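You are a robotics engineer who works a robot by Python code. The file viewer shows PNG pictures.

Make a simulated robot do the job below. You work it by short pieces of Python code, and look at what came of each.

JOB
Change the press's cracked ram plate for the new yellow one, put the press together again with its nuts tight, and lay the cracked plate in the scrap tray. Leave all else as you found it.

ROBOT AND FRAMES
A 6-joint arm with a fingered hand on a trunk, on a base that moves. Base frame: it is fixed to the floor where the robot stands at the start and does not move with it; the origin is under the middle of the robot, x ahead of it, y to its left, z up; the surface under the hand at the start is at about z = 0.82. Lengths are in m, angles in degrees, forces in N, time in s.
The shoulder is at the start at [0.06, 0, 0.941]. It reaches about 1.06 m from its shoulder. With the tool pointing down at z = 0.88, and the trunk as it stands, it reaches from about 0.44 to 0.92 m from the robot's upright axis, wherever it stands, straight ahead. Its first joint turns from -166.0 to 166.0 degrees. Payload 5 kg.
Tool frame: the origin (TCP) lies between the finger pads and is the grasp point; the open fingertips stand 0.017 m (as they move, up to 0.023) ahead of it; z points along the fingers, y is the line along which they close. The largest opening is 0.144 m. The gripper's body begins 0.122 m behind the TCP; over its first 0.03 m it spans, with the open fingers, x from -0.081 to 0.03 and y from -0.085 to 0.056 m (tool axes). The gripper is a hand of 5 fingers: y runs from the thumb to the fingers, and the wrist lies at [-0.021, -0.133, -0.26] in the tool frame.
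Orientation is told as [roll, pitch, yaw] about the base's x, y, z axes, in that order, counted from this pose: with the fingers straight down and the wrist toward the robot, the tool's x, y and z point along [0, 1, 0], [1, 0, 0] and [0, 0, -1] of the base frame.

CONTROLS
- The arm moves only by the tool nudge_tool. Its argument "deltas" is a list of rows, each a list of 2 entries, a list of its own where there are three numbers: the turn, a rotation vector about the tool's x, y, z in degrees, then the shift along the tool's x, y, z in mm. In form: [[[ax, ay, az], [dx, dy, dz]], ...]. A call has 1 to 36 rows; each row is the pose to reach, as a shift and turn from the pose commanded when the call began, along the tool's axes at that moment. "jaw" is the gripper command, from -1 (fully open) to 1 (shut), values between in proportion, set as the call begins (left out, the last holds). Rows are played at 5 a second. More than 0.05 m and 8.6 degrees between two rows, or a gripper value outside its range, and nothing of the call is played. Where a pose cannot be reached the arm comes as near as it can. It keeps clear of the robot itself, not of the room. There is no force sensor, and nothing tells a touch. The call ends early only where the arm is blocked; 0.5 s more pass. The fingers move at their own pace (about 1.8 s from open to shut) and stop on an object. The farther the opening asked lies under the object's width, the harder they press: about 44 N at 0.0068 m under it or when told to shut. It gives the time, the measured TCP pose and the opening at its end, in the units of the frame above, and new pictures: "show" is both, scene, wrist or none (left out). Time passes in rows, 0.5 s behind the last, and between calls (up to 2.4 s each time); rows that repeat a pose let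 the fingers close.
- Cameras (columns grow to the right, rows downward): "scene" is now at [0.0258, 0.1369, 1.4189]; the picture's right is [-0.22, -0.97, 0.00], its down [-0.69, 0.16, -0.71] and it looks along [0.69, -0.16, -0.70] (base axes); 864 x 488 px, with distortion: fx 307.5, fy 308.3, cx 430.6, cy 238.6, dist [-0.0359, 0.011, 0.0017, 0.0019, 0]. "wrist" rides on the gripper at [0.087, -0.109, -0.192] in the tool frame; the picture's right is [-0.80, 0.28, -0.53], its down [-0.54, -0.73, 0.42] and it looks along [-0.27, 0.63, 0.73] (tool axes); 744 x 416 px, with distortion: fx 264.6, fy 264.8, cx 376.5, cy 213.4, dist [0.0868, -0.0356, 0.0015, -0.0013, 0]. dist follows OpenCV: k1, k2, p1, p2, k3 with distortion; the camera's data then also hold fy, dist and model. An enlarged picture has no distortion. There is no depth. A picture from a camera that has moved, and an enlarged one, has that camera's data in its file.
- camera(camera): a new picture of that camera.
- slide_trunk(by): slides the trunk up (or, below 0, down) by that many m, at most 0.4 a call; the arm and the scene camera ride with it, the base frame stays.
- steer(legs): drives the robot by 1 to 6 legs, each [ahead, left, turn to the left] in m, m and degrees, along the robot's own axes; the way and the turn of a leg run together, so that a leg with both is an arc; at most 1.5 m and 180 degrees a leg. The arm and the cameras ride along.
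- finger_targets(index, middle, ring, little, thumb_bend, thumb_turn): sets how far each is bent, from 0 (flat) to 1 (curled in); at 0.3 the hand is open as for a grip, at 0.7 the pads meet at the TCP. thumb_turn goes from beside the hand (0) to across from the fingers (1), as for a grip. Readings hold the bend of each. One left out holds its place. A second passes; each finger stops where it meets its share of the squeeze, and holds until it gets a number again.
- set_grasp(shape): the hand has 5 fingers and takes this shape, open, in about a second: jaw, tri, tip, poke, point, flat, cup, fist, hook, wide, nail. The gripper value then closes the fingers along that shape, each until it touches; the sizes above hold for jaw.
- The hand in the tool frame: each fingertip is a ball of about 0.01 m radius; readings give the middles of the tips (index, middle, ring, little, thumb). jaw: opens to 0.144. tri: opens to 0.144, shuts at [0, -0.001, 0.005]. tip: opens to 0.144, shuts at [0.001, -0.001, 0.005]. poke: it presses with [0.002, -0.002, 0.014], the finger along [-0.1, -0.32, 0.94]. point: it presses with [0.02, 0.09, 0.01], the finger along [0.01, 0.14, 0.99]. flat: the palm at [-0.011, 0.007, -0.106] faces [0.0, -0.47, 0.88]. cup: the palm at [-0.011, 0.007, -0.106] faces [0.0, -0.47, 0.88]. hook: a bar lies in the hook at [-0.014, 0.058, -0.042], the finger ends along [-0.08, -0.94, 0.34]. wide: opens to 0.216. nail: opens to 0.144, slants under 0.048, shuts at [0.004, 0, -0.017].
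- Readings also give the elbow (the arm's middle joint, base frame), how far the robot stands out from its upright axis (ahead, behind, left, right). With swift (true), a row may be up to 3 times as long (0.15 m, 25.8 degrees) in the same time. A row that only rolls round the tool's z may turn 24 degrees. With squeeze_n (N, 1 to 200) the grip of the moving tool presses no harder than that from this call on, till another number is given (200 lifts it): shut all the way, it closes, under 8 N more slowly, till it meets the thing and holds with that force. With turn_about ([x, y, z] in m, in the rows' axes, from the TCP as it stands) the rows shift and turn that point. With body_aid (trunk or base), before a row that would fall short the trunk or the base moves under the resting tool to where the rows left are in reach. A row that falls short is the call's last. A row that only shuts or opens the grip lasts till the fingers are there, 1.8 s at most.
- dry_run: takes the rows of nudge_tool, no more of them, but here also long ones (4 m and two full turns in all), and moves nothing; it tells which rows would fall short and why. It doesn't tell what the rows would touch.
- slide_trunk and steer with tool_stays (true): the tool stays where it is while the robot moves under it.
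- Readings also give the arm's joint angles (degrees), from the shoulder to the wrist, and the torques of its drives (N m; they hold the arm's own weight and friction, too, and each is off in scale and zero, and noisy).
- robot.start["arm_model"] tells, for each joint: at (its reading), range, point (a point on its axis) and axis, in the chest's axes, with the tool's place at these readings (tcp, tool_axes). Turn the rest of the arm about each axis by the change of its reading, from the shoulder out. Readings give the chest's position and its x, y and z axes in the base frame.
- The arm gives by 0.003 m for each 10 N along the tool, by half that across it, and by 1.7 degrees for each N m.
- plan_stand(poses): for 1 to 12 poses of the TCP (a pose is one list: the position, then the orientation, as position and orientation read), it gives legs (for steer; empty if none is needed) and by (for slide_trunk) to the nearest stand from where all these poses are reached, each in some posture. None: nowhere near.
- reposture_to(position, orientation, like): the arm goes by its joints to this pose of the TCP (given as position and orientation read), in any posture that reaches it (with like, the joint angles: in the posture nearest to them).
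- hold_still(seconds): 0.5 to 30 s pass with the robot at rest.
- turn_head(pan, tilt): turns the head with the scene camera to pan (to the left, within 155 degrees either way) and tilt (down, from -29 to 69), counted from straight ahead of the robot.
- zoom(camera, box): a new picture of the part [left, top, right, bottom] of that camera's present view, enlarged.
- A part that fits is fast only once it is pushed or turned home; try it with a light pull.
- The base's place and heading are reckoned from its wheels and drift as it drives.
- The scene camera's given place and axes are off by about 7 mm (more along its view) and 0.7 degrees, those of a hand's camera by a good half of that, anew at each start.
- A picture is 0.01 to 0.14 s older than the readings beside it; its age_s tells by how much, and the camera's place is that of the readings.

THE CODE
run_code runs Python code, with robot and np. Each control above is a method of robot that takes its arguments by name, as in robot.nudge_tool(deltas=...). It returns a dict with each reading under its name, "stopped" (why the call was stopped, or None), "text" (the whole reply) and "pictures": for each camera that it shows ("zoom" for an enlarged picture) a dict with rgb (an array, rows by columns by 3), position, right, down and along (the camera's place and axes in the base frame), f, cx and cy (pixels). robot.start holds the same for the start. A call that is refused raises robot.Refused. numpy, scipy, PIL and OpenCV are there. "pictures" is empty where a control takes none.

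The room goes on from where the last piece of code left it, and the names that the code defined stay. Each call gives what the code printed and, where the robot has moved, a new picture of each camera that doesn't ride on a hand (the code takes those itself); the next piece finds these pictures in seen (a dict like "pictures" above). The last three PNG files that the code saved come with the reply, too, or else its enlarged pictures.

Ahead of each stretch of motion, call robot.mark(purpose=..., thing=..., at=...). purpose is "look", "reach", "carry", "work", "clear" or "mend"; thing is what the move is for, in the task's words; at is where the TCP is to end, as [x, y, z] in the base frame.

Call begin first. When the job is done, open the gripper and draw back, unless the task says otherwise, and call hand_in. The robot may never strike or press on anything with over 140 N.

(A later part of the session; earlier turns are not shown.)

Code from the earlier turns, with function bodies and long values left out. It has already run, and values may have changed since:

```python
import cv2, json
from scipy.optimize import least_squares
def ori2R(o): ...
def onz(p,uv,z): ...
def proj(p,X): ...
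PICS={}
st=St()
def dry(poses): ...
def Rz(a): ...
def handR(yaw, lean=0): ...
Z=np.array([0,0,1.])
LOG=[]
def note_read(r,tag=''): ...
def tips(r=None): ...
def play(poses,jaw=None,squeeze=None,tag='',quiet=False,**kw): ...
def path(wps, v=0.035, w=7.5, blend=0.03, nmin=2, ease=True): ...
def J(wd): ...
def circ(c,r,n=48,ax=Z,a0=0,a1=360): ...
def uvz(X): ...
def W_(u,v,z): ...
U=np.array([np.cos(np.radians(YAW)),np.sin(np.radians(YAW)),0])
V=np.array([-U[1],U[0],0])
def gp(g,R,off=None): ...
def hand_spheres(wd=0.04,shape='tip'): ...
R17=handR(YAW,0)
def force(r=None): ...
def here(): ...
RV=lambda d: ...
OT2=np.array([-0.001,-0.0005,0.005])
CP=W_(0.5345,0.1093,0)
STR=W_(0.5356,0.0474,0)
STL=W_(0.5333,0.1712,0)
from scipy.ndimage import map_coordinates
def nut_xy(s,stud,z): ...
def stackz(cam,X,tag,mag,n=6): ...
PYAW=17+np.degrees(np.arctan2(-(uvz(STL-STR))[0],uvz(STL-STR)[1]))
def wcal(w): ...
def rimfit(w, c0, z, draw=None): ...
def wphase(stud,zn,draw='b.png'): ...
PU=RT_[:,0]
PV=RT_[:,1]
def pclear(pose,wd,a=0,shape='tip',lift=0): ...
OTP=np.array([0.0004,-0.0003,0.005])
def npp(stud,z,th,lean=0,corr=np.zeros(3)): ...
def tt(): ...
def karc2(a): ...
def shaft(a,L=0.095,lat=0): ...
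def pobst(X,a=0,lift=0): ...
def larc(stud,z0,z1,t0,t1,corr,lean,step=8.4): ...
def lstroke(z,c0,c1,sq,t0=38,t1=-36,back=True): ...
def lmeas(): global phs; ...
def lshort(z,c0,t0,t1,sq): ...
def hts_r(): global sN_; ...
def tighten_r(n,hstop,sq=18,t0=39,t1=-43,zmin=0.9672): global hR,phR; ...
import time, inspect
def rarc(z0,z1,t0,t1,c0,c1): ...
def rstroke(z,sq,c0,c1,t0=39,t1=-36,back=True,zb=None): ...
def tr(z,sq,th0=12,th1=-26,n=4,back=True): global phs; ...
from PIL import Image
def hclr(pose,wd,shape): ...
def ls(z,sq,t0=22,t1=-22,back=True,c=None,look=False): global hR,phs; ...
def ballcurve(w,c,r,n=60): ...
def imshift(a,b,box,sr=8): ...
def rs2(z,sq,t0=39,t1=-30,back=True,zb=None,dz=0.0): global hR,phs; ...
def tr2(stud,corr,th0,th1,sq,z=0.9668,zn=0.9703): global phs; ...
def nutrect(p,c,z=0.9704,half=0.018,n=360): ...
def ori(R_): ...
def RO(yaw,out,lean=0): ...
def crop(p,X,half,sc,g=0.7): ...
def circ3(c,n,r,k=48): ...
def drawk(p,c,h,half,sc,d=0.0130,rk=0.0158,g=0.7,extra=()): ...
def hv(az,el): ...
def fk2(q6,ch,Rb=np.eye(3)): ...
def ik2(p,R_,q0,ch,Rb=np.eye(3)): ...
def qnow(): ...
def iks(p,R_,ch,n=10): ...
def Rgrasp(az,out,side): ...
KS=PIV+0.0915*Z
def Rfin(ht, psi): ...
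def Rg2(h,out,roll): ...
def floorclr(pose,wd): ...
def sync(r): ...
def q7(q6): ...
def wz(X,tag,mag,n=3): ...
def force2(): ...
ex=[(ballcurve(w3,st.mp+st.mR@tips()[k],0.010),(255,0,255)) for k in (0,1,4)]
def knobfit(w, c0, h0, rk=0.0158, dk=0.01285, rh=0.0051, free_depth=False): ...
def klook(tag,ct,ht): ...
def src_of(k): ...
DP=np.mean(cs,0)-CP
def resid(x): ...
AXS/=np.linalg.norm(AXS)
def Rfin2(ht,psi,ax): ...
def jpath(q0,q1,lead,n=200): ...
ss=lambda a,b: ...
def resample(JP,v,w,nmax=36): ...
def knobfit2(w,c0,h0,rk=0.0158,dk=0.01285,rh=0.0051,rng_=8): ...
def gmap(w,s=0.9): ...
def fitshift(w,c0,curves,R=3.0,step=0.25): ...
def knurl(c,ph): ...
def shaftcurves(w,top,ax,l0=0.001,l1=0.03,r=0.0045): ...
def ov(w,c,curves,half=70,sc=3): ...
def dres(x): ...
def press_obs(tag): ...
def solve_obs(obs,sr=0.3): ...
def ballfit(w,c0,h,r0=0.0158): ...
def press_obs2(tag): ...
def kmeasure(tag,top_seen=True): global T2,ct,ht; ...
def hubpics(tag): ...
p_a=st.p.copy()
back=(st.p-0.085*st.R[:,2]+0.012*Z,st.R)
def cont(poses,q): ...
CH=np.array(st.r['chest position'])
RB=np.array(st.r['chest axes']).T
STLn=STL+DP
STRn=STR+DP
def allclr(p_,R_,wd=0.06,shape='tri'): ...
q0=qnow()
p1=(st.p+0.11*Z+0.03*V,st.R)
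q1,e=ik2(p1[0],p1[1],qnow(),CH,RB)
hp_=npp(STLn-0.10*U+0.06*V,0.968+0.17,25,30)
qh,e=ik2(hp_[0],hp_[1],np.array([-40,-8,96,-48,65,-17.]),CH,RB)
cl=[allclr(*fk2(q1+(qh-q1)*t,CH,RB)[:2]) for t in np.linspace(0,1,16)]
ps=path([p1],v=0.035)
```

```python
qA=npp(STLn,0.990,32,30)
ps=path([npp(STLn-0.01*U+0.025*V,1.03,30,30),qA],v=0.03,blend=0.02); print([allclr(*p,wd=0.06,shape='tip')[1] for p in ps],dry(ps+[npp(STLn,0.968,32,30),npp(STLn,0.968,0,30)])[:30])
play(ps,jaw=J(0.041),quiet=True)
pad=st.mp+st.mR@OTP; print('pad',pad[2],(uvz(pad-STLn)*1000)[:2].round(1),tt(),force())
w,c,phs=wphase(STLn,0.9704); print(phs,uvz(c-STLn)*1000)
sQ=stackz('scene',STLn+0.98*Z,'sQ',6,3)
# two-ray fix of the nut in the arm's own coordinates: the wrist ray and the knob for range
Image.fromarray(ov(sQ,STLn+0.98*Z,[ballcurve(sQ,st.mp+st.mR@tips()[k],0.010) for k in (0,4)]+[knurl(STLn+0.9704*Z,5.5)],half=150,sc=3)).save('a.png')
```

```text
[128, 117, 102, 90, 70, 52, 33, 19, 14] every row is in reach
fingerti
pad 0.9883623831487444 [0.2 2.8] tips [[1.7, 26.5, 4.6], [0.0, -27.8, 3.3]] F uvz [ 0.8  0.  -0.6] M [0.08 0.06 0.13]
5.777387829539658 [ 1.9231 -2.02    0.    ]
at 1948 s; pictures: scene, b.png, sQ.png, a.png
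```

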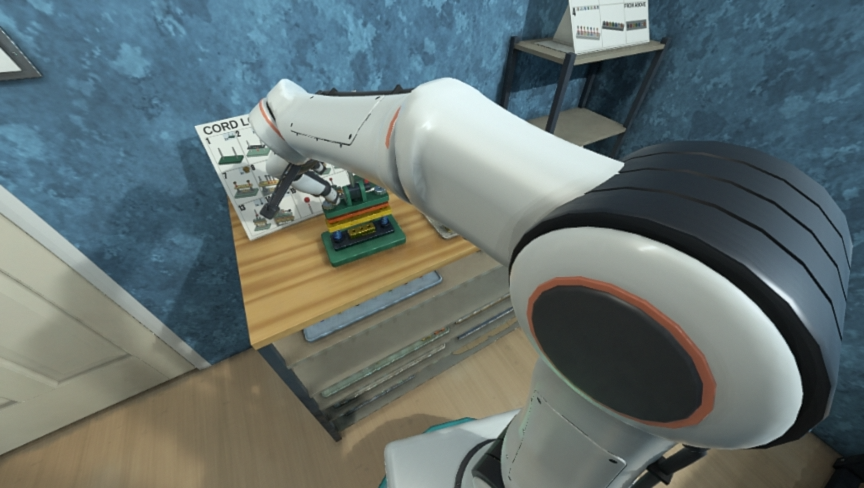

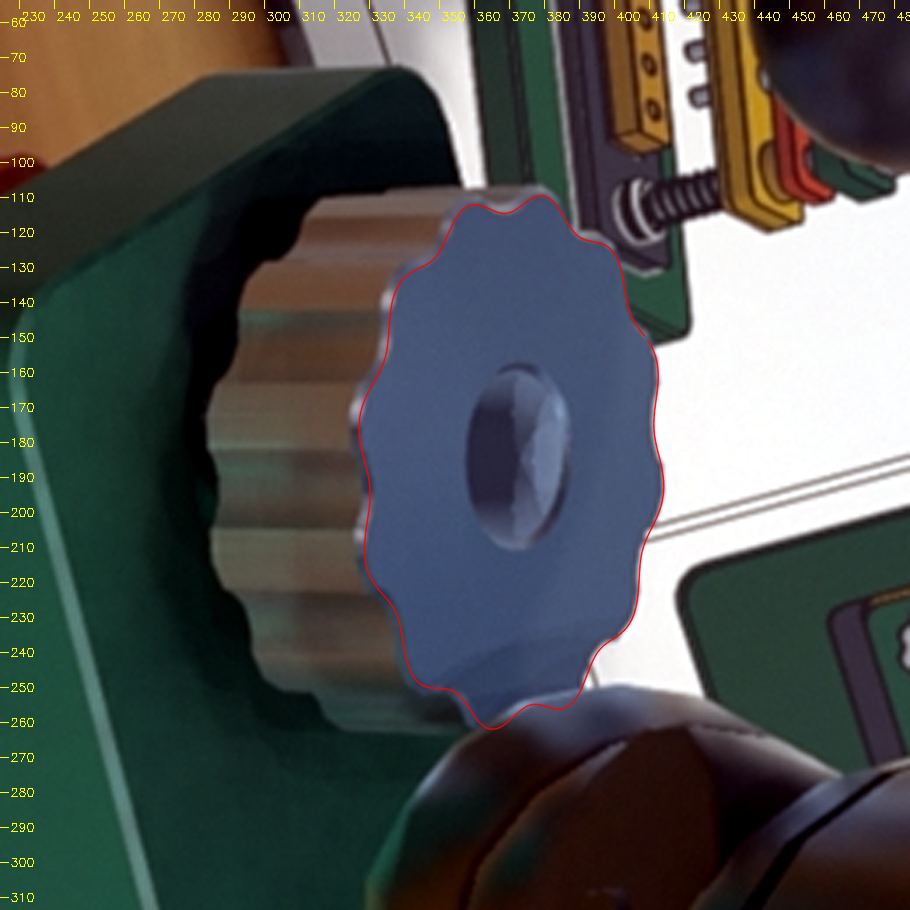

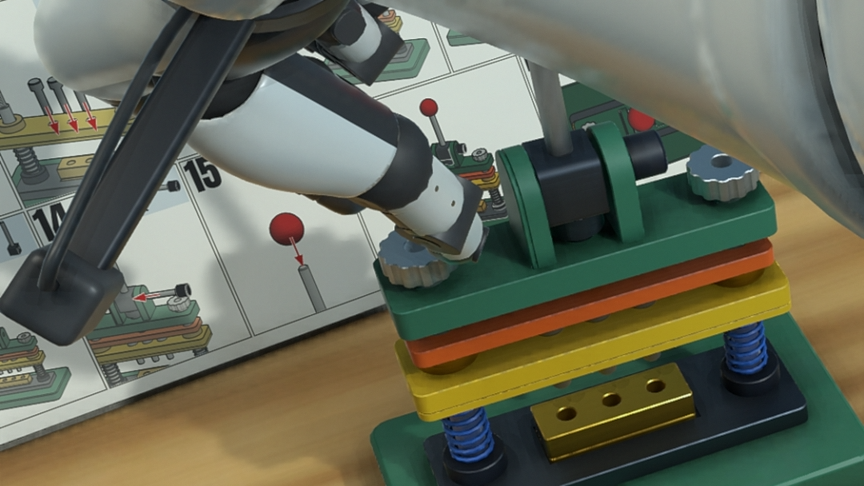

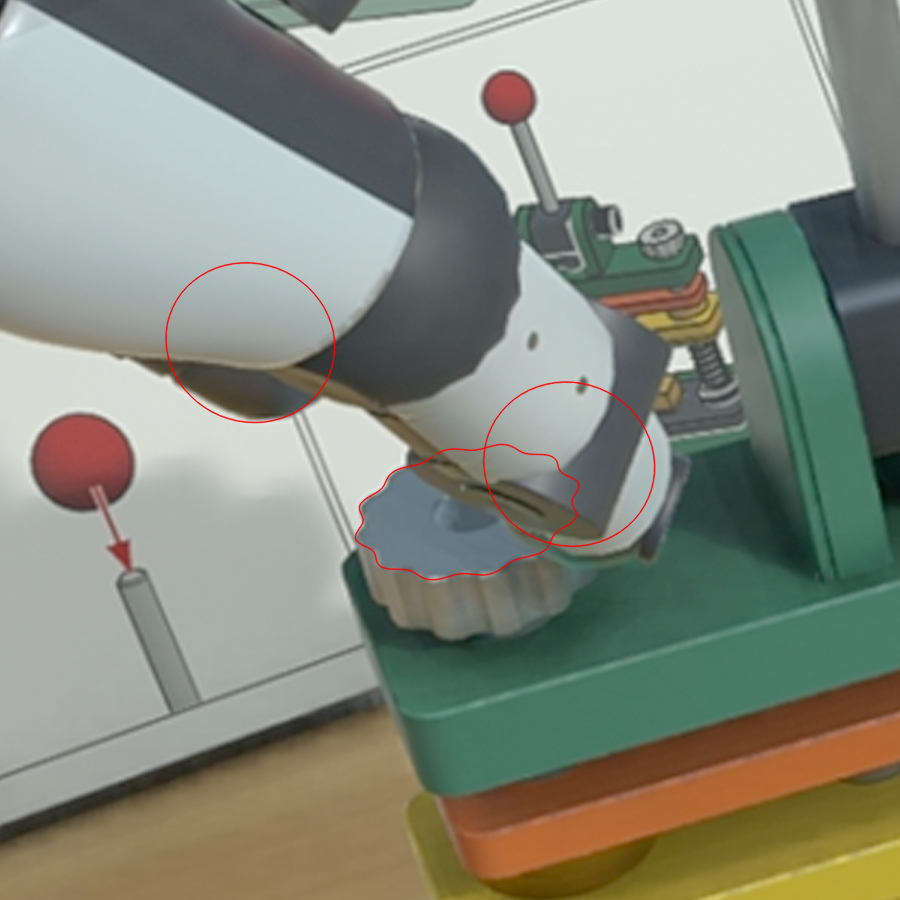

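```python
cL=0.0008*U-0.0030*V
play([here()]+[npp(STLn,z,32,30,cL) for z in (0.988,0.981,0.974,0.9700,0.9692)],jaw=J(0.040),quiet=True)
pad=st.mp+st.mR@OTP; print('pad',pad[2],(uvz(pad-STLn)*1000)[:2].round(1),tt(),force())
w,c,phs=wphase(STLn,0.9704); print(phs,uvz(c-STLn)*1000,'nut top in tool',(st.mR.T@(c+0.9704*Z-pad)*1000).round(1))
p=PICS['w291']; w_=wcal(p); c_=nut_xy(w_,STL,0.9725); print('earlier good grip: nut top in tool',(p['tcp'][1].T@(c_+0.9725*Z-p['tcp'][0]-p['tcp'][1]@OTP)*1000).round(1),(p['tcp'][0]+p['tcp'][1]@OTP)[2])
```

```text
pad 0.9687661211594205 [ 2.6 -1.3] tips [[-0.6, 30.4, 5.8], [0.0, -32.4, 4.2]] F uvz [ 0.7 -0.2 -0.3] M [ 0.04  0.11 -0.11]
5.838544919828214 [-0.2539 -1.9154  0.    ] nut top in tool [-0.1 -2.8 -1.8]
earlier good grip: nut top in tool [-3.   1.8 -2.4] 0.9689656044664013
at 1950 s; pictures: scene, wT.png, b.png
```

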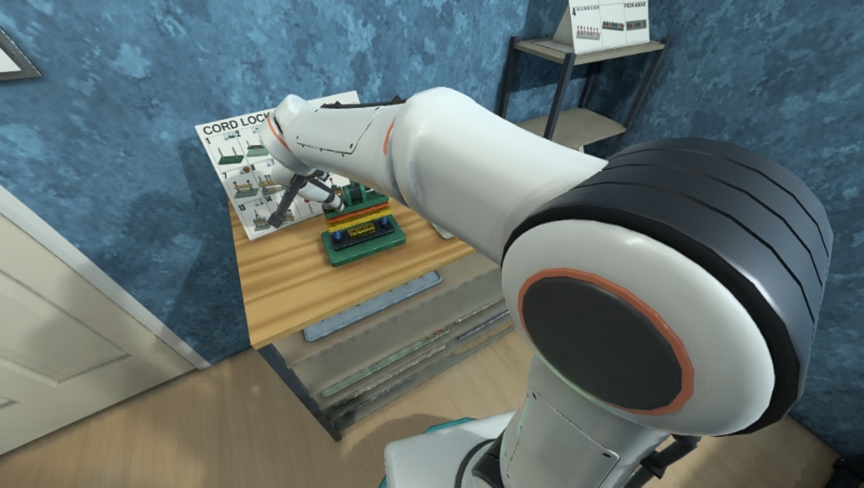

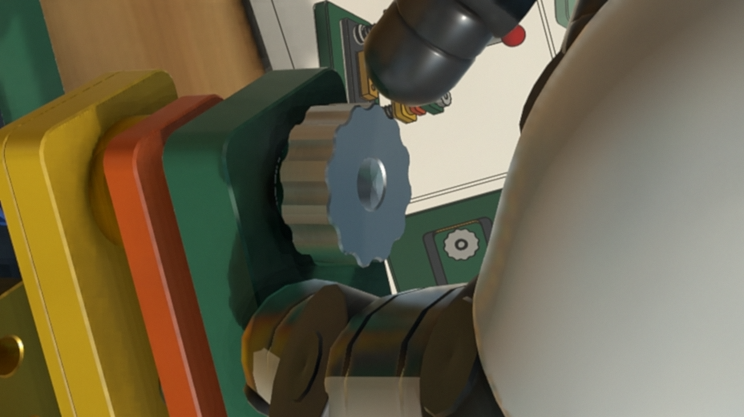

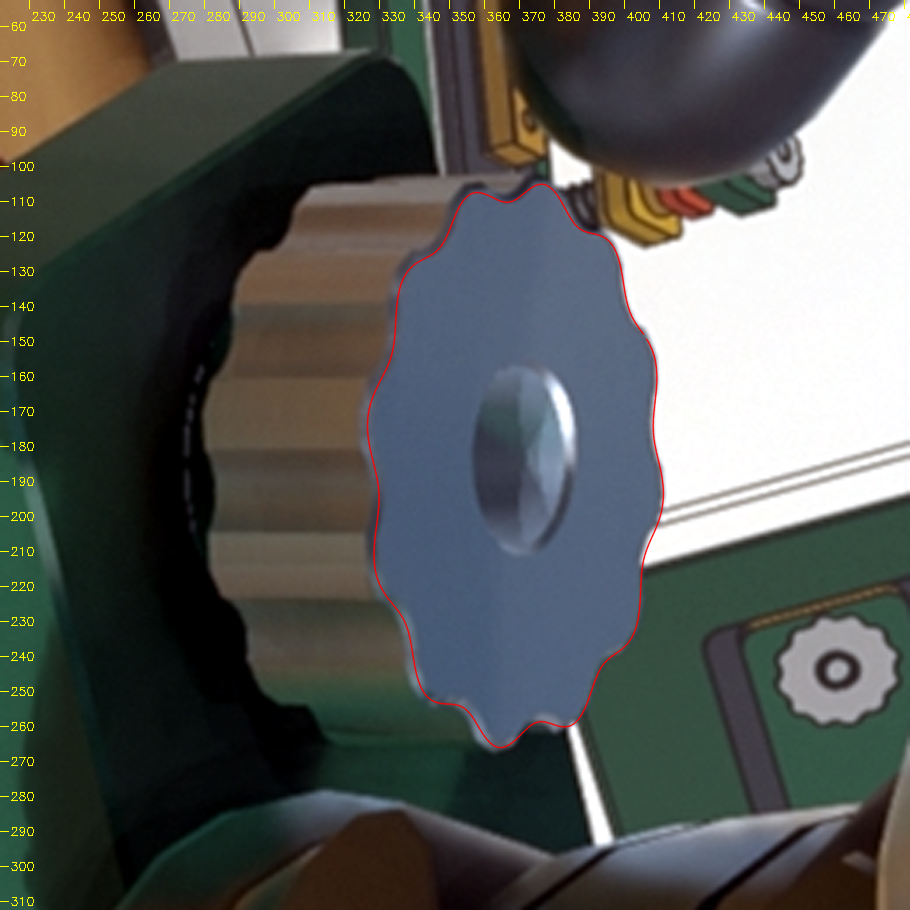

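```python
cL=-0.0006*U-0.0032*V
def ls2(z,t0,t1,sq,c):
    global phs
    n=int(np.ceil(abs(t1-t0)/6.5)); q=npp(STLn,z,t0,30,c)
    play([q,q],quiet=True); pad=st.mp+st.mR@OTP; print('start pad z %.4f off %s'%(pad[2],(uvz(pad-STLn)*1000)[:2].round(1)))
    play([q,q]+[npp(STLn,z,t0+(t1-t0)*t,30,c) for t in np.arange(1,n+1)/n],jaw=1,squeeze=sq,quiet=True); pad=st.mp+st.mR@OTP; t_=tips()*1000
    print('  turn t %.0f pad z %.4f off %s sum %.1f'%(st.r['clock'],pad[2],(uvz(pad-STLn)*1000)[:2].round(1),t_[0,1]-t_[4,1]),tt(),force())
    w,cc,ph=wphase(STLn,0.9704,None); print('  held phase %.1f'%ph)
    play([here()],jaw=J(0.040),quiet=True)
    w,cc,ph=wphase(STLn,0.9704); print('  phase %.1f step %.1f'%(ph,(ph-phs+5)%30-5),(uvz(cc-STLn)*1000)[:2].round(1)); phs=ph
robot.mark(purpose='work',thing='left nut',at=[float(x) for x in npp(STLn,0.968,10,30,cL)[0]])
ls2(0.9678,32,10,20,cL)
```

```text
start pad z 0.9680 off [ 1.9 -1.9]
  turn t 1953 pad z 0.9707 off [ 4.1 -3.3] sum 24.2 tips [[0.7, 14.4, 4.1], [-6.6, -9.8, 0.2]] F uvz [14.4  0.4  6.2] M [0.29 0.32 0.44]
  held phase 3.3
  phase 4.0 step -1.8 [ 2.2 -2.9]
at 1954 s; pictures: scene, wT.png, b.png
```

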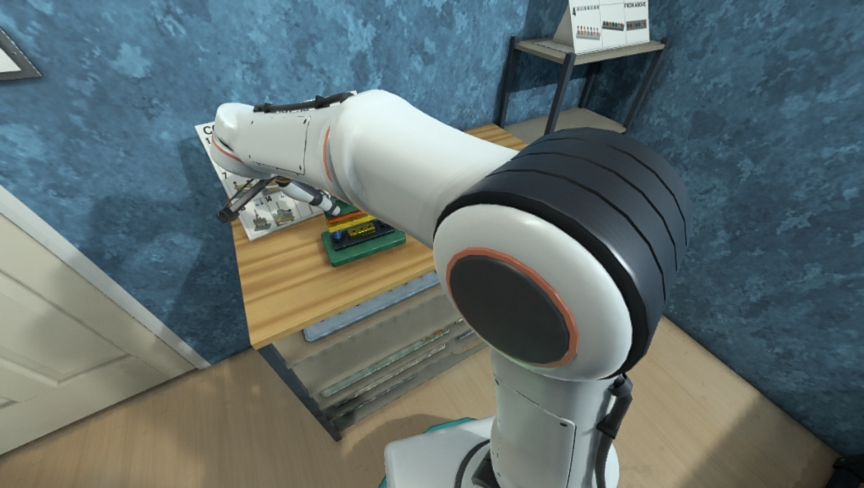

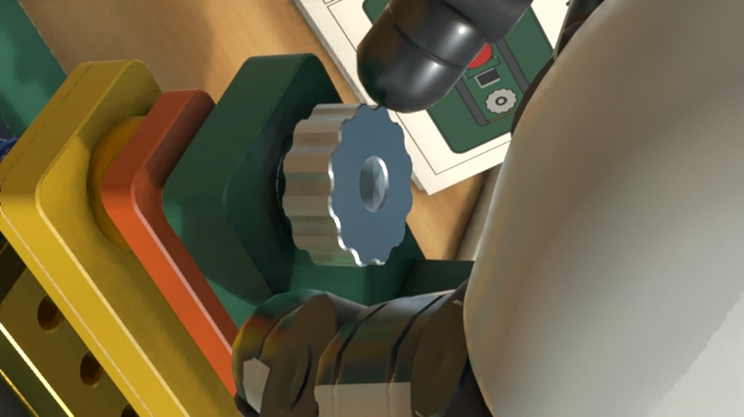

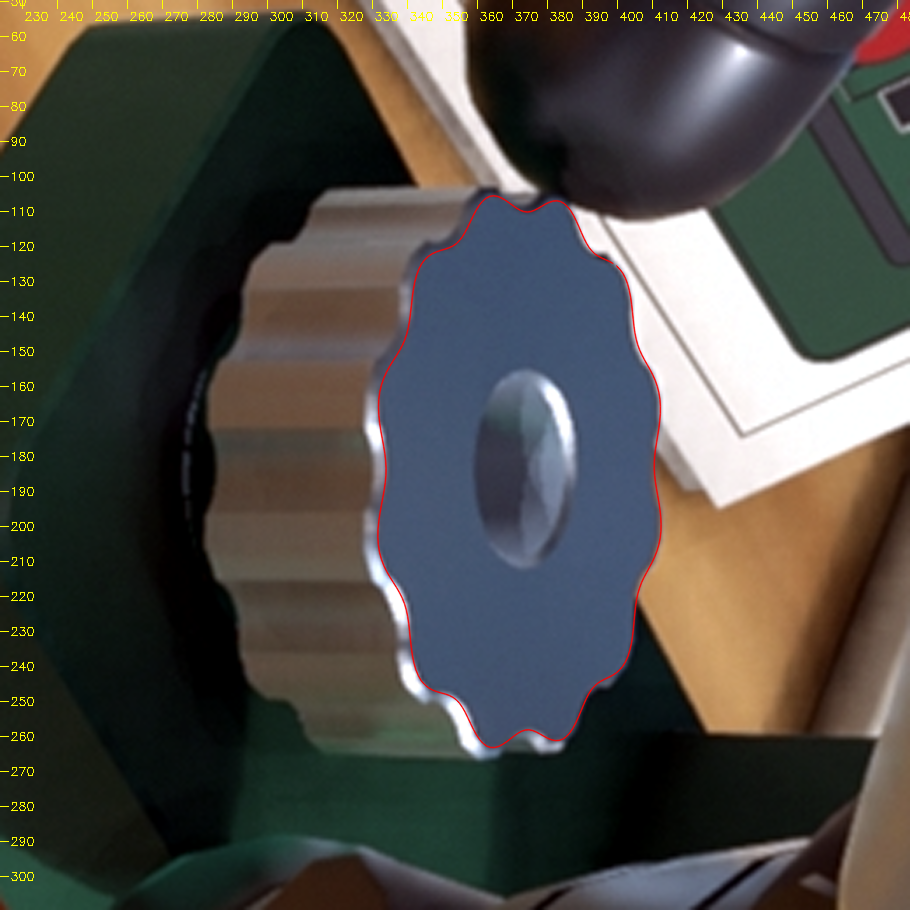

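```python
def nut_in_tool(w,c,ph,z):
    gm=gmap(w,0.8); o=w['position']; X=c+z*Z; best=None
    for k in np.arange(-0.006,0.0061,0.0005):
        d=(X-o)/np.linalg.norm(X-o); Xk=X+k*d; cv_=[knurl(Xk,ph)]; dl=fitshift(w,Xk,cv_,R=0.5); s_=map_coordinates(gm,proj(w,cv_[0]+dl).T[::-1],order=1).mean()
        if best is None or s_>best[0]: best=(s_,k,Xk+dl)
    return best
w,cc,ph=wphase(STLn,0.9704,None); b_=nut_in_tool(w,cc,ph,0.9704); pad=st.mp+st.mR@OTP
print('now: k %.1f'%(b_[1]*1000),'nut top - pad uvz',(uvz(b_[2]-pad)*1000).round(1),'tool',(st.mR.T@(b_[2]-pad)*1000).round(1),'pad-cmd',(uvz(st.mp-st.p)*1000).round(1))
p=PICS['w291']; w_=wcal(p); c_=nut_xy(w_,STL,0.9725); c_,ph_=rimfit(w_,c_,0.9725); b2=nut_in_tool(w_,c_,ph_,0.9725); pd=p['tcp'][0]+p['tcp'][1]@OTP
print('earlier: k %.1f'%(b2[1]*1000),(uvz(b2[2]-pd)*1000).round(1),(p['tcp'][1].T@(b2[2]-pd)*1000).round(1))
```

```text
now: k -6.0 nut top - pad uvz [-1.5  3.2  6.6] tool [-0.4 -1.1 -7.4] pad-cmd [ 0.8  1.  -1.1]
earlier: k -5.5 [-2.4  1.8  6.2] [-0.6 -1.  -6.8]
at 1954 s; pictures: wT.png
```

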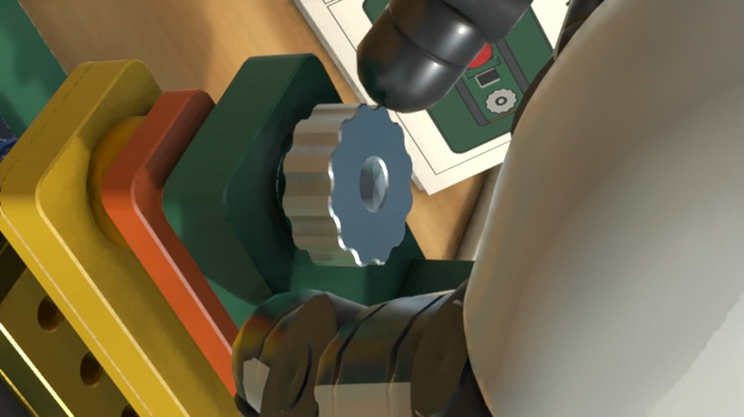

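```python
cL=-0.0012*U-0.0020*V
ls2(0.9672,10,-10,24,cL)
```

```text
start pad z 0.9656 off [ 0.9 -2.4]
  turn t 1957 pad z 0.9697 off [2.7 0.3] sum 24.9 tips [[3.2, 15.2, 4.1], [-6.7, -9.7, 2.2]] F uvz [15.2  4.3  6.6] M [0.42 0.36 0.39]
  held phase 22.1
  phase 3.8 step -0.3 [ 0.6 -2.3]
at 1959 s; pictures: scene, wT.png, b.png
```

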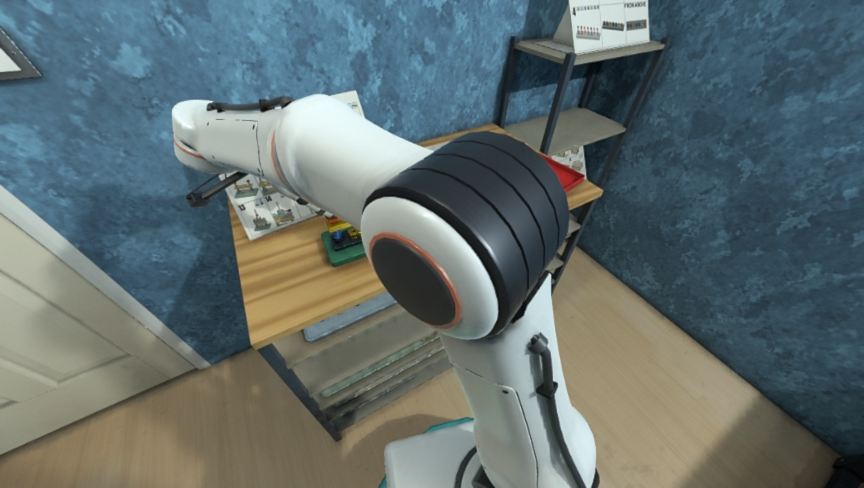

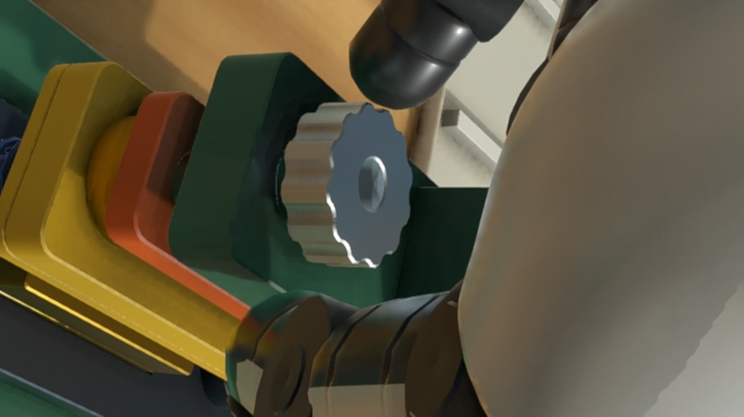

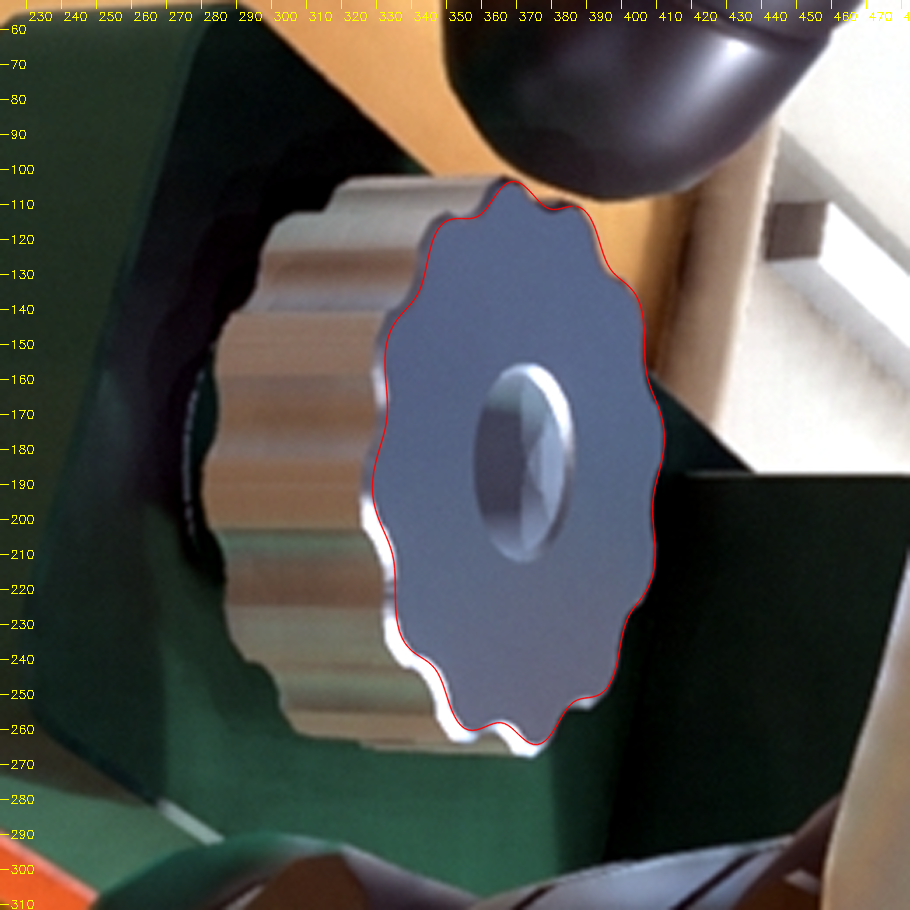

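```python
print(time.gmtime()[3:5])
L0=W_(0.5366,0.173,0); R0_=W_(0.5364,0.0498,0); n=0
for e in LOG:
    r=e['r']; p=np.array(r['position']); R_=ori2R(r['orientation']); t=np.array(r['fingertips'])*1000; pad=p+R_@OTP
    for nm,s_ in (('L',L0),('R',R0_)):
        if np.linalg.norm((pad-s_)[:2])<0.014 and pad[2]<0.985 and t[0,1]-t[4,1]<54 and r['clock']<400:
            n+=1
            if n<26: print('%5.0f %s %s z%.4f yaw%4.0f I%s T%s sum%.1f'%(r['clock'],nm,r['shape'],pad[2],r['orientation'][2]-17,t[0,:2].round(0),t[4,:2].round(0),t[0,1]-t[4,1]),force(r),e['tag'])
print(n,LOG[0]['r']['clock'])
cnt=0
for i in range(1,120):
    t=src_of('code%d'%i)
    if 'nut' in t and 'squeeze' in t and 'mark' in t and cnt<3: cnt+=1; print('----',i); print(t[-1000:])
```

```text
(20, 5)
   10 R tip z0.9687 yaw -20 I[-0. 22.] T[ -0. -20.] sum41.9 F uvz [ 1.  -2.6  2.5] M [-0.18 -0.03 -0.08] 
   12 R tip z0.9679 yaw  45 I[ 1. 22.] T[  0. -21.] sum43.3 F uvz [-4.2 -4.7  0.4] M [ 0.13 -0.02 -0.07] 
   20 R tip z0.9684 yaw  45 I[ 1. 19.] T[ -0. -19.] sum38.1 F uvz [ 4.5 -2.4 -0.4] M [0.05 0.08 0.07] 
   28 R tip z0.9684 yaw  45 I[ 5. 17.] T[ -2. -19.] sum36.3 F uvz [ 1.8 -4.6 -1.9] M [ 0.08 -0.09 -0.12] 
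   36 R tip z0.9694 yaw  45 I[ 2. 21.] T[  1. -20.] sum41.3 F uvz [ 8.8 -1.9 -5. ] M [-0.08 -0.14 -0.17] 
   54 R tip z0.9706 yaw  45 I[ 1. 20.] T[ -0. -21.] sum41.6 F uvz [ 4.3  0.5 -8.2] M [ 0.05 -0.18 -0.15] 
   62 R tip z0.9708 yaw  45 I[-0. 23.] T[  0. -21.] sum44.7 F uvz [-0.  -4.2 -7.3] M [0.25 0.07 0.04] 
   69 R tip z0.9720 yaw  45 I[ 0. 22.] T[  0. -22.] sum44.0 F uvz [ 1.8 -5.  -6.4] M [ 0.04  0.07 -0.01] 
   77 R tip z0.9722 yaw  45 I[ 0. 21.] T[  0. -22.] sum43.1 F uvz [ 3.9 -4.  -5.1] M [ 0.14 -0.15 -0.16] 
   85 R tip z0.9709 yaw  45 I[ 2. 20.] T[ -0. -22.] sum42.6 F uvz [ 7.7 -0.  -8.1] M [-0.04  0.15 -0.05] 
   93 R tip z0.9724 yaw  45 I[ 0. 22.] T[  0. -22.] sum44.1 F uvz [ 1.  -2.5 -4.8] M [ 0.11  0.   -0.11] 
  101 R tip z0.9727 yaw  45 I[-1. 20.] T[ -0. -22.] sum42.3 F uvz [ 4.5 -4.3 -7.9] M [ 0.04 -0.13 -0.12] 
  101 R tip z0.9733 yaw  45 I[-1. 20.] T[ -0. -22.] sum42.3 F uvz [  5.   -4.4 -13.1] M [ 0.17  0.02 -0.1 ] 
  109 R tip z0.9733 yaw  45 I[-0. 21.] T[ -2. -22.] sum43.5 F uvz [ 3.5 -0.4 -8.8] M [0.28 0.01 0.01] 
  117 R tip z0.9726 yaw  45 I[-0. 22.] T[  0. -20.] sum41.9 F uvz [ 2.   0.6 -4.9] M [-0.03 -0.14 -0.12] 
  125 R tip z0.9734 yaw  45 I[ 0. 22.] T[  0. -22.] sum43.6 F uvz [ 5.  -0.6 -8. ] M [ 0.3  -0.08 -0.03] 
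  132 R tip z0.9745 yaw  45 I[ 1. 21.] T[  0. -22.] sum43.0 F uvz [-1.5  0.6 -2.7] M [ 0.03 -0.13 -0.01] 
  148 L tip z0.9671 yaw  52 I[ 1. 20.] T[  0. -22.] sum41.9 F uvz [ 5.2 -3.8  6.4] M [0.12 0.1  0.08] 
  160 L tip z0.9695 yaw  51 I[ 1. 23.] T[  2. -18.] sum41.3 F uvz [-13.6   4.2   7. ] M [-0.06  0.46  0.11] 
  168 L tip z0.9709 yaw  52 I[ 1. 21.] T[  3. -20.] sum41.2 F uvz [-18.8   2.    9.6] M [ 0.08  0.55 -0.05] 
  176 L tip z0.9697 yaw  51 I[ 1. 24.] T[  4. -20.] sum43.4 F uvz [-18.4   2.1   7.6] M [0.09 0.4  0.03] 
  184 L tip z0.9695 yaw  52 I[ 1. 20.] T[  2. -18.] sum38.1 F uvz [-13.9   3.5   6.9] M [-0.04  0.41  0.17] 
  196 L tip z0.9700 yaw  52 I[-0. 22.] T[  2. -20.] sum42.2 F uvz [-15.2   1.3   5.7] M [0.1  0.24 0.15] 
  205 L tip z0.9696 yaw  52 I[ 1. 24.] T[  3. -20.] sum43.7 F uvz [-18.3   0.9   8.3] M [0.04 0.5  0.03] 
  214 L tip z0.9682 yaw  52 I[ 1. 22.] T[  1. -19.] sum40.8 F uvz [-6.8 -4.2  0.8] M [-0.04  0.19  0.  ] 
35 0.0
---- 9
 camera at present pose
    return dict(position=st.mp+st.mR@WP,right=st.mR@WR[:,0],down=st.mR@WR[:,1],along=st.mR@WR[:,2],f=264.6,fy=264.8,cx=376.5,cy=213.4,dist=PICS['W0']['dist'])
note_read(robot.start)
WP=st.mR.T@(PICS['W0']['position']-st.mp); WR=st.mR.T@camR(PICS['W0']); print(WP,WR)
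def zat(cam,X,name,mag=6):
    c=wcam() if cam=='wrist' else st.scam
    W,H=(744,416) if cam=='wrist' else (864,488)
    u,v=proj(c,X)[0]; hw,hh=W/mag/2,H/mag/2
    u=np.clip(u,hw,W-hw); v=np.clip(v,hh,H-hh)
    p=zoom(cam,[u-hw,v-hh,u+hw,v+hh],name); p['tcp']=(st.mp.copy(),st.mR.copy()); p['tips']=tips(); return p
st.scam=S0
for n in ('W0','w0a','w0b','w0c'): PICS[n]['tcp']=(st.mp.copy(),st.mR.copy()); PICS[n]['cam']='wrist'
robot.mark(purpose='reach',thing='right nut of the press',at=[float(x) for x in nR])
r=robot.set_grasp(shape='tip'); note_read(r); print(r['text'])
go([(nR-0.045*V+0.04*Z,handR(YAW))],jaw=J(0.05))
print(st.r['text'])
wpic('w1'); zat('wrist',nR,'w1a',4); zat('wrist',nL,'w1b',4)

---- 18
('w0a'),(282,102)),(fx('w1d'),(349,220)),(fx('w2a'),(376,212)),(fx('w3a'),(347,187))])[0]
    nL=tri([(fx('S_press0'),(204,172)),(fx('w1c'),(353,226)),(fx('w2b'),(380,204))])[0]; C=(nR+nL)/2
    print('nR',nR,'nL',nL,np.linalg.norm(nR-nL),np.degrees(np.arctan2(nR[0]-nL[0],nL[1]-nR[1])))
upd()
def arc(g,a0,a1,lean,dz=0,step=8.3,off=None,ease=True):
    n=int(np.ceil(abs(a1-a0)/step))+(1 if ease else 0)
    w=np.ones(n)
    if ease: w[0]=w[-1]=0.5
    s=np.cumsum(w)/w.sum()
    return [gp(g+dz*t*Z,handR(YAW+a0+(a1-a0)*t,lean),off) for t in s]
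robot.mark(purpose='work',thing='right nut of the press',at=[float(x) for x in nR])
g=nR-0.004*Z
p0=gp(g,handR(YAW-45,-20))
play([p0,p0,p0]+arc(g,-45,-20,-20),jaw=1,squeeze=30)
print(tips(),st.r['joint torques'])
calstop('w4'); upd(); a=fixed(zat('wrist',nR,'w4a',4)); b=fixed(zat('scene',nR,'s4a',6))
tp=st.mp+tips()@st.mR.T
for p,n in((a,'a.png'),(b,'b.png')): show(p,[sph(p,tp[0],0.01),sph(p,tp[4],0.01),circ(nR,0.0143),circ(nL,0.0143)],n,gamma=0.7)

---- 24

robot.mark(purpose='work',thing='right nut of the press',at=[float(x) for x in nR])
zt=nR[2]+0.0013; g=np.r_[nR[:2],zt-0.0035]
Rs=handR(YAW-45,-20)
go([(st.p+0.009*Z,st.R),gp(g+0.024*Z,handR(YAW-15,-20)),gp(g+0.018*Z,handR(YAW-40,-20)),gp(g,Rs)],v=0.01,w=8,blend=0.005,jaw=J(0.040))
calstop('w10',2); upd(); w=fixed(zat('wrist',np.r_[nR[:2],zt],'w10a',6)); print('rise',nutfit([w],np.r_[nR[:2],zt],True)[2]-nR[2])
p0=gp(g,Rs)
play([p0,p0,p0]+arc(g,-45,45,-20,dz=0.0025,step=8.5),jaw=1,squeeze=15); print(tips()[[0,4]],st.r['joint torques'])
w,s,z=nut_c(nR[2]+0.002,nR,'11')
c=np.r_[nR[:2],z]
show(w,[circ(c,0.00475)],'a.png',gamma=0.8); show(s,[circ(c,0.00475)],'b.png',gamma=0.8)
at 1959 s; pictures: none, as the robot has not moved
```

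```python
cL=-0.0018*U-0.0010*V
q=npp(STLn,0.9712,-6,30,cL)
play([q,q],quiet=True); pad=st.mp+st.mR@OTP; print('start pad z %.4f off %s'%(pad[2],(uvz(pad-STLn)*1000)[:2].round(1)))
w,cc,ph=wphase(STLn,0.9704,None); b_=nut_in_tool(w,cc,ph,0.9704); print('ray at z .9704',(uvz(cc-STLn)*1000).round(1),'at .972',(uvz(onz(w,proj(w,cc+0.9704*Z)[0],0.972)-STLn)*1000).round(1),ph)
```

```text
start pad z 0.9709 off [-1.6 -0.5]
ray at z .9704 [1.9 0.2 0. ] at .972 [  0.8   2.5 972. ] 3.3841739300566447
at 1959 s; pictures: scene, wT.png
```

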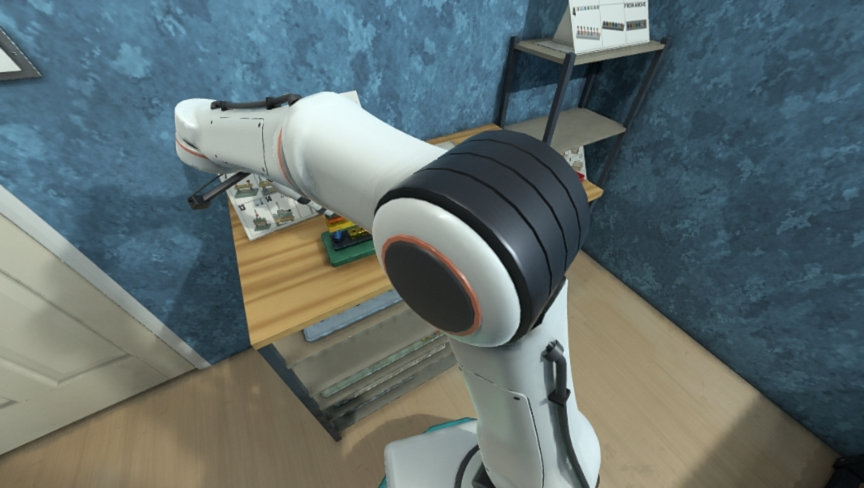

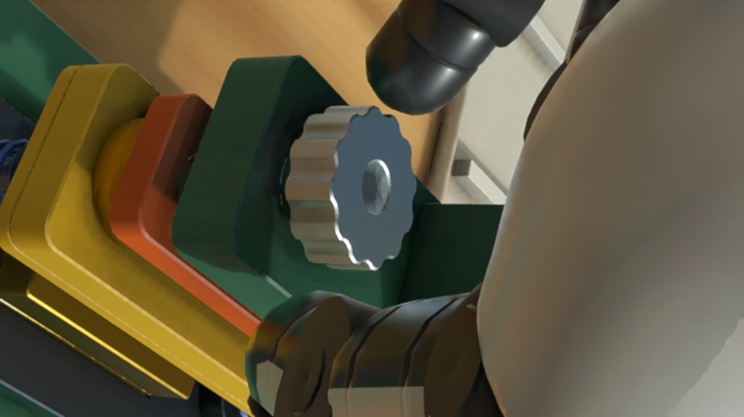

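```python
wf=wcal(robot.camera(camera='wrist')['pictures']['wrist']); im=cv2.resize(wf['rgb'],None,fx=2,fy=2,interpolation=cv2.INTER_CUBIC)
for X in [circ(g+0.9704*Z,0.0135,40) for g in (STLn,STRn)]+[ballcurve(wf,KS+DP,0.016)]+[circ(CP+DP+0.8654*Z+k*0.02*PV,0.004,30) for k in (-1,0,1)]:
    cv2.polylines(im,[np.round((proj(wf,X)*2+0.5)*8).astype(np.int32)],True,(255,0,0),1,cv2.LINE_AA,3)
Image.fromarray(im).save('b.png')
```

```text
at 1959 s; pictures: b.png
```

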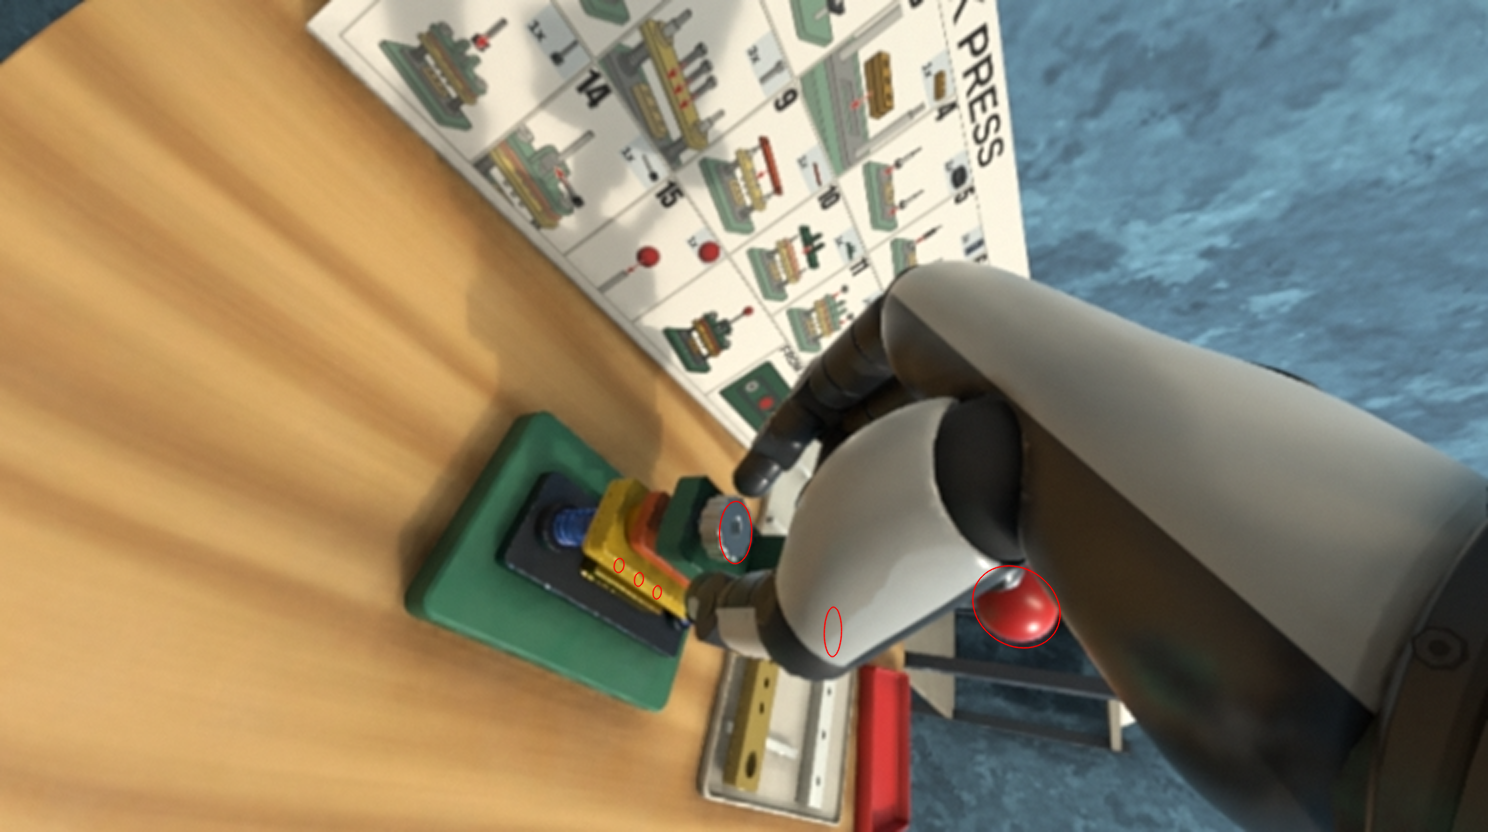

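```python
def truepad(ph=3.6):
    X=STLn+0.9704*Z; w=wz(X,'wN',6,2); dl=fitshift(w,X,[knurl(X,ph),circ(X,0.00475,40)],R=4); o=w['position']; dn=(X+dl-o)/np.linalg.norm(X+dl-o)
    Xk=CP+DP+1.0740*Z; wk=wz(Xk,'wK',5,2); B=ballcurve(wk,Xk,0.0159,90); rgb=wk['rgb'].astype(float)
    dk=fitshift(wk,Xk,[B],R=5,step=0.4); dkk=(Xk+dk-o)/np.linalg.norm(Xk+dk-o)
    Image.fromarray(np.hstack([ov(w,X+dl,[knurl(X+dl,ph)],half=150,sc=1.6),ov(wk,Xk+dk,[B+dk],half=150,sc=1.6)])).save('a.png')
    def f(x):
        Rm=ex(np.radians(x[3:6])); t=x[:3]*1e-3
        return np.r_[np.cross(dn,Rm@(X-o)+t)/0.0001,np.cross(dkk,Rm@(Xk+x[6]*1e-3*PU-o)+t)/0.0003,x[3:6]/0.3,x[:3]/4,x[6]/2.5]
    x=least_squares(f,np.zeros(7)).x; Xn=o+ex(np.radians(x[3:6]))@(X-o)+x[:3]*1e-3; pad=st.mp+st.mR@OTP
    print('x',x.round(2),'pad - nut top (uvz mm)',(uvz(pad-Xn)*1000).round(1),'true pad z %.4f'%(0.9704+(pad-Xn)[2])); return pad-Xn
dpn=truepad()
```

```text
x [ 1.8   0.36 -0.17  0.01 -0.01  0.04  0.34] pad - nut top (uvz mm) [-3.6 -0.4  0.6] true pad z 0.9710
at 1959 s; pictures: wN.png, wK.png, a.png
```

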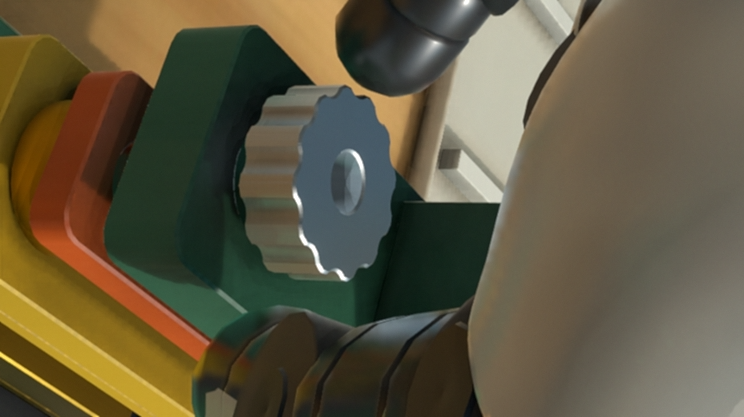

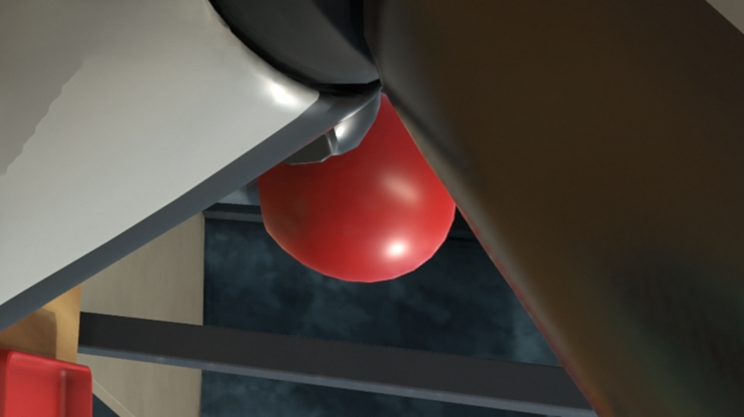

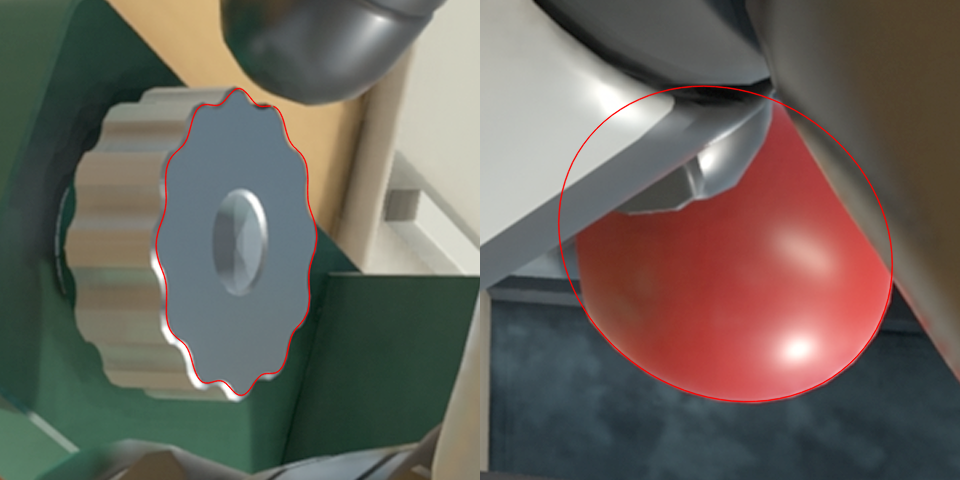

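```python
dcor=np.array(0.0006*V-0.0020*Z)-dpn; q=(st.p+dcor,st.R); play([q,q],quiet=True); dpn=truepad()
print(min(allclr(*npp(STLn,0.969,th,30),wd=0.04,shape='tip')[1] for th in (-6,-26)),[round(float((np.linalg.norm(npp(STL,0.968,th,30)[0]+hand_spheres(0.04,'tip')[0]@npp(STL,0.968,th,30)[1].T-KS,axis=1)-0.016-hand_spheres(0.04,'tip')[1]).min())*1000) for th in (-6,-26)])
```

```text
x [ 0.78 -1.45  0.05 -0.01  0.   -0.    0.3 ] pad - nut top (uvz mm) [ 2.2  1.3 -2.1] true pad z 0.9683
5 [20, 15]
at 1960 s; pictures: scene, wN.png, wK.png, a.png
```

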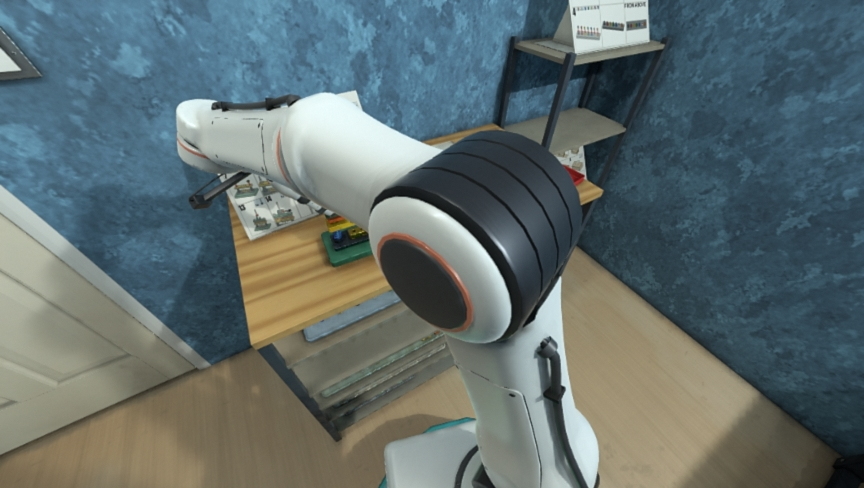

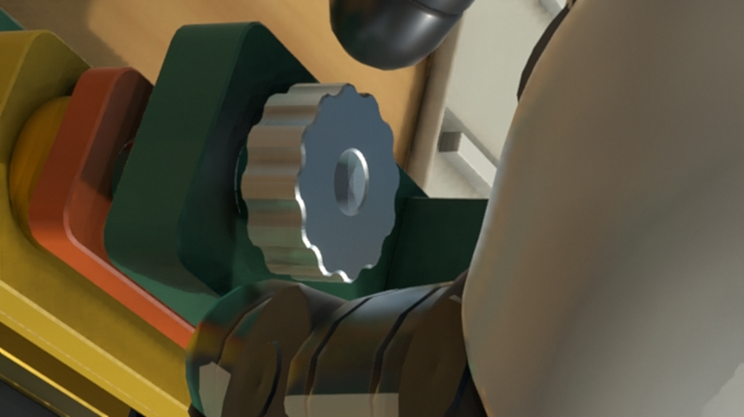

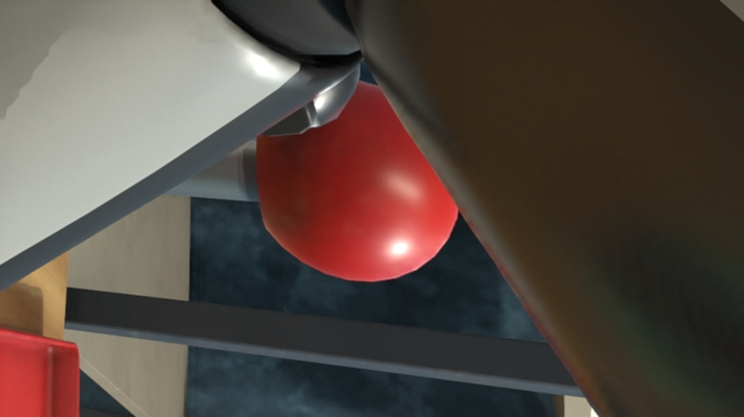

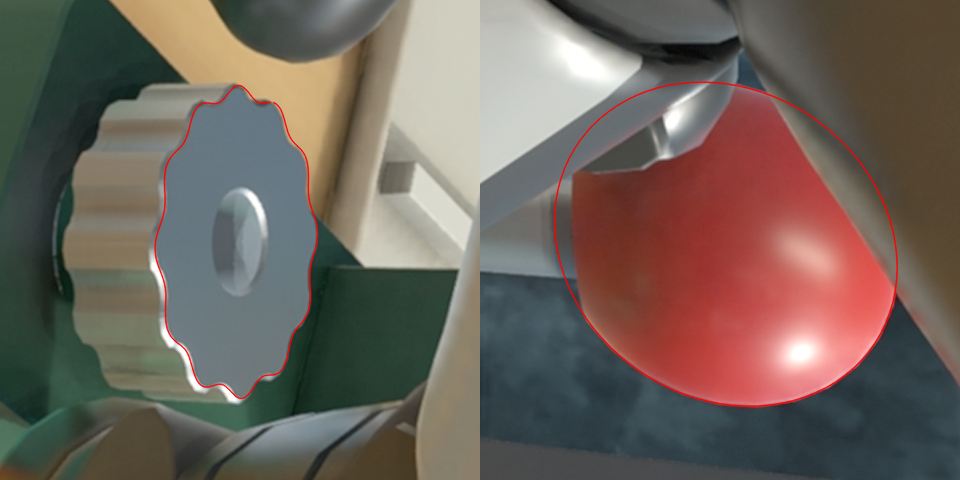

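```python
g0=st.p+st.R@OTP-0.0012*U
q=gp(g0,handR(PYAW-6,30),OTP); play([q,q],jaw=1,squeeze=16,quiet=True); t_=tips()*1000; pad=st.mp+st.mR@OTP
print('shut: pad z %.4f sum %.1f'%(pad[2],t_[0,1]-t_[4,1]),tt(),force())
if t_[0,1]-t_[4,1]>35 and abs(t_[4,0])<3.5:
    play([gp(g0,handR(PYAW-6-20*t,30),OTP) for t in (0.2,0.5,0.8,1.0)],quiet=True); t_=tips()*1000; pad=st.mp+st.mR@OTP
    print('turn: pad z %.4f sum %.1f'%(pad[2],t_[0,1]-t_[4,1]),tt(),force())
wh=wz(STLn+0.968*Z,'wHeld',5,1)
play([here()],jaw=J(0.040),quiet=True)
w,cc,ph=wphase(STLn,0.9704); print('phase %.1f'%ph)
```

```text
shut: pad z 0.9690 sum 46.9 tips [[-0.6, 22.1, 7.2], [0.6, -24.8, 5.6]] F uvz [-0.8  1.1  0.3] M [-0.01 -0.07  0.01]
turn: pad z 0.9699 sum 37.1 tips [[2.7, 16.0, 4.3], [-1.8, -21.1, 4.1]] F uvz [ 5.8  1.1 -0.7] M [0.09 0.1  0.26]
phase 4.9
at 1965 s; pictures: scene, wHeld.png, wT.png, b.png
```

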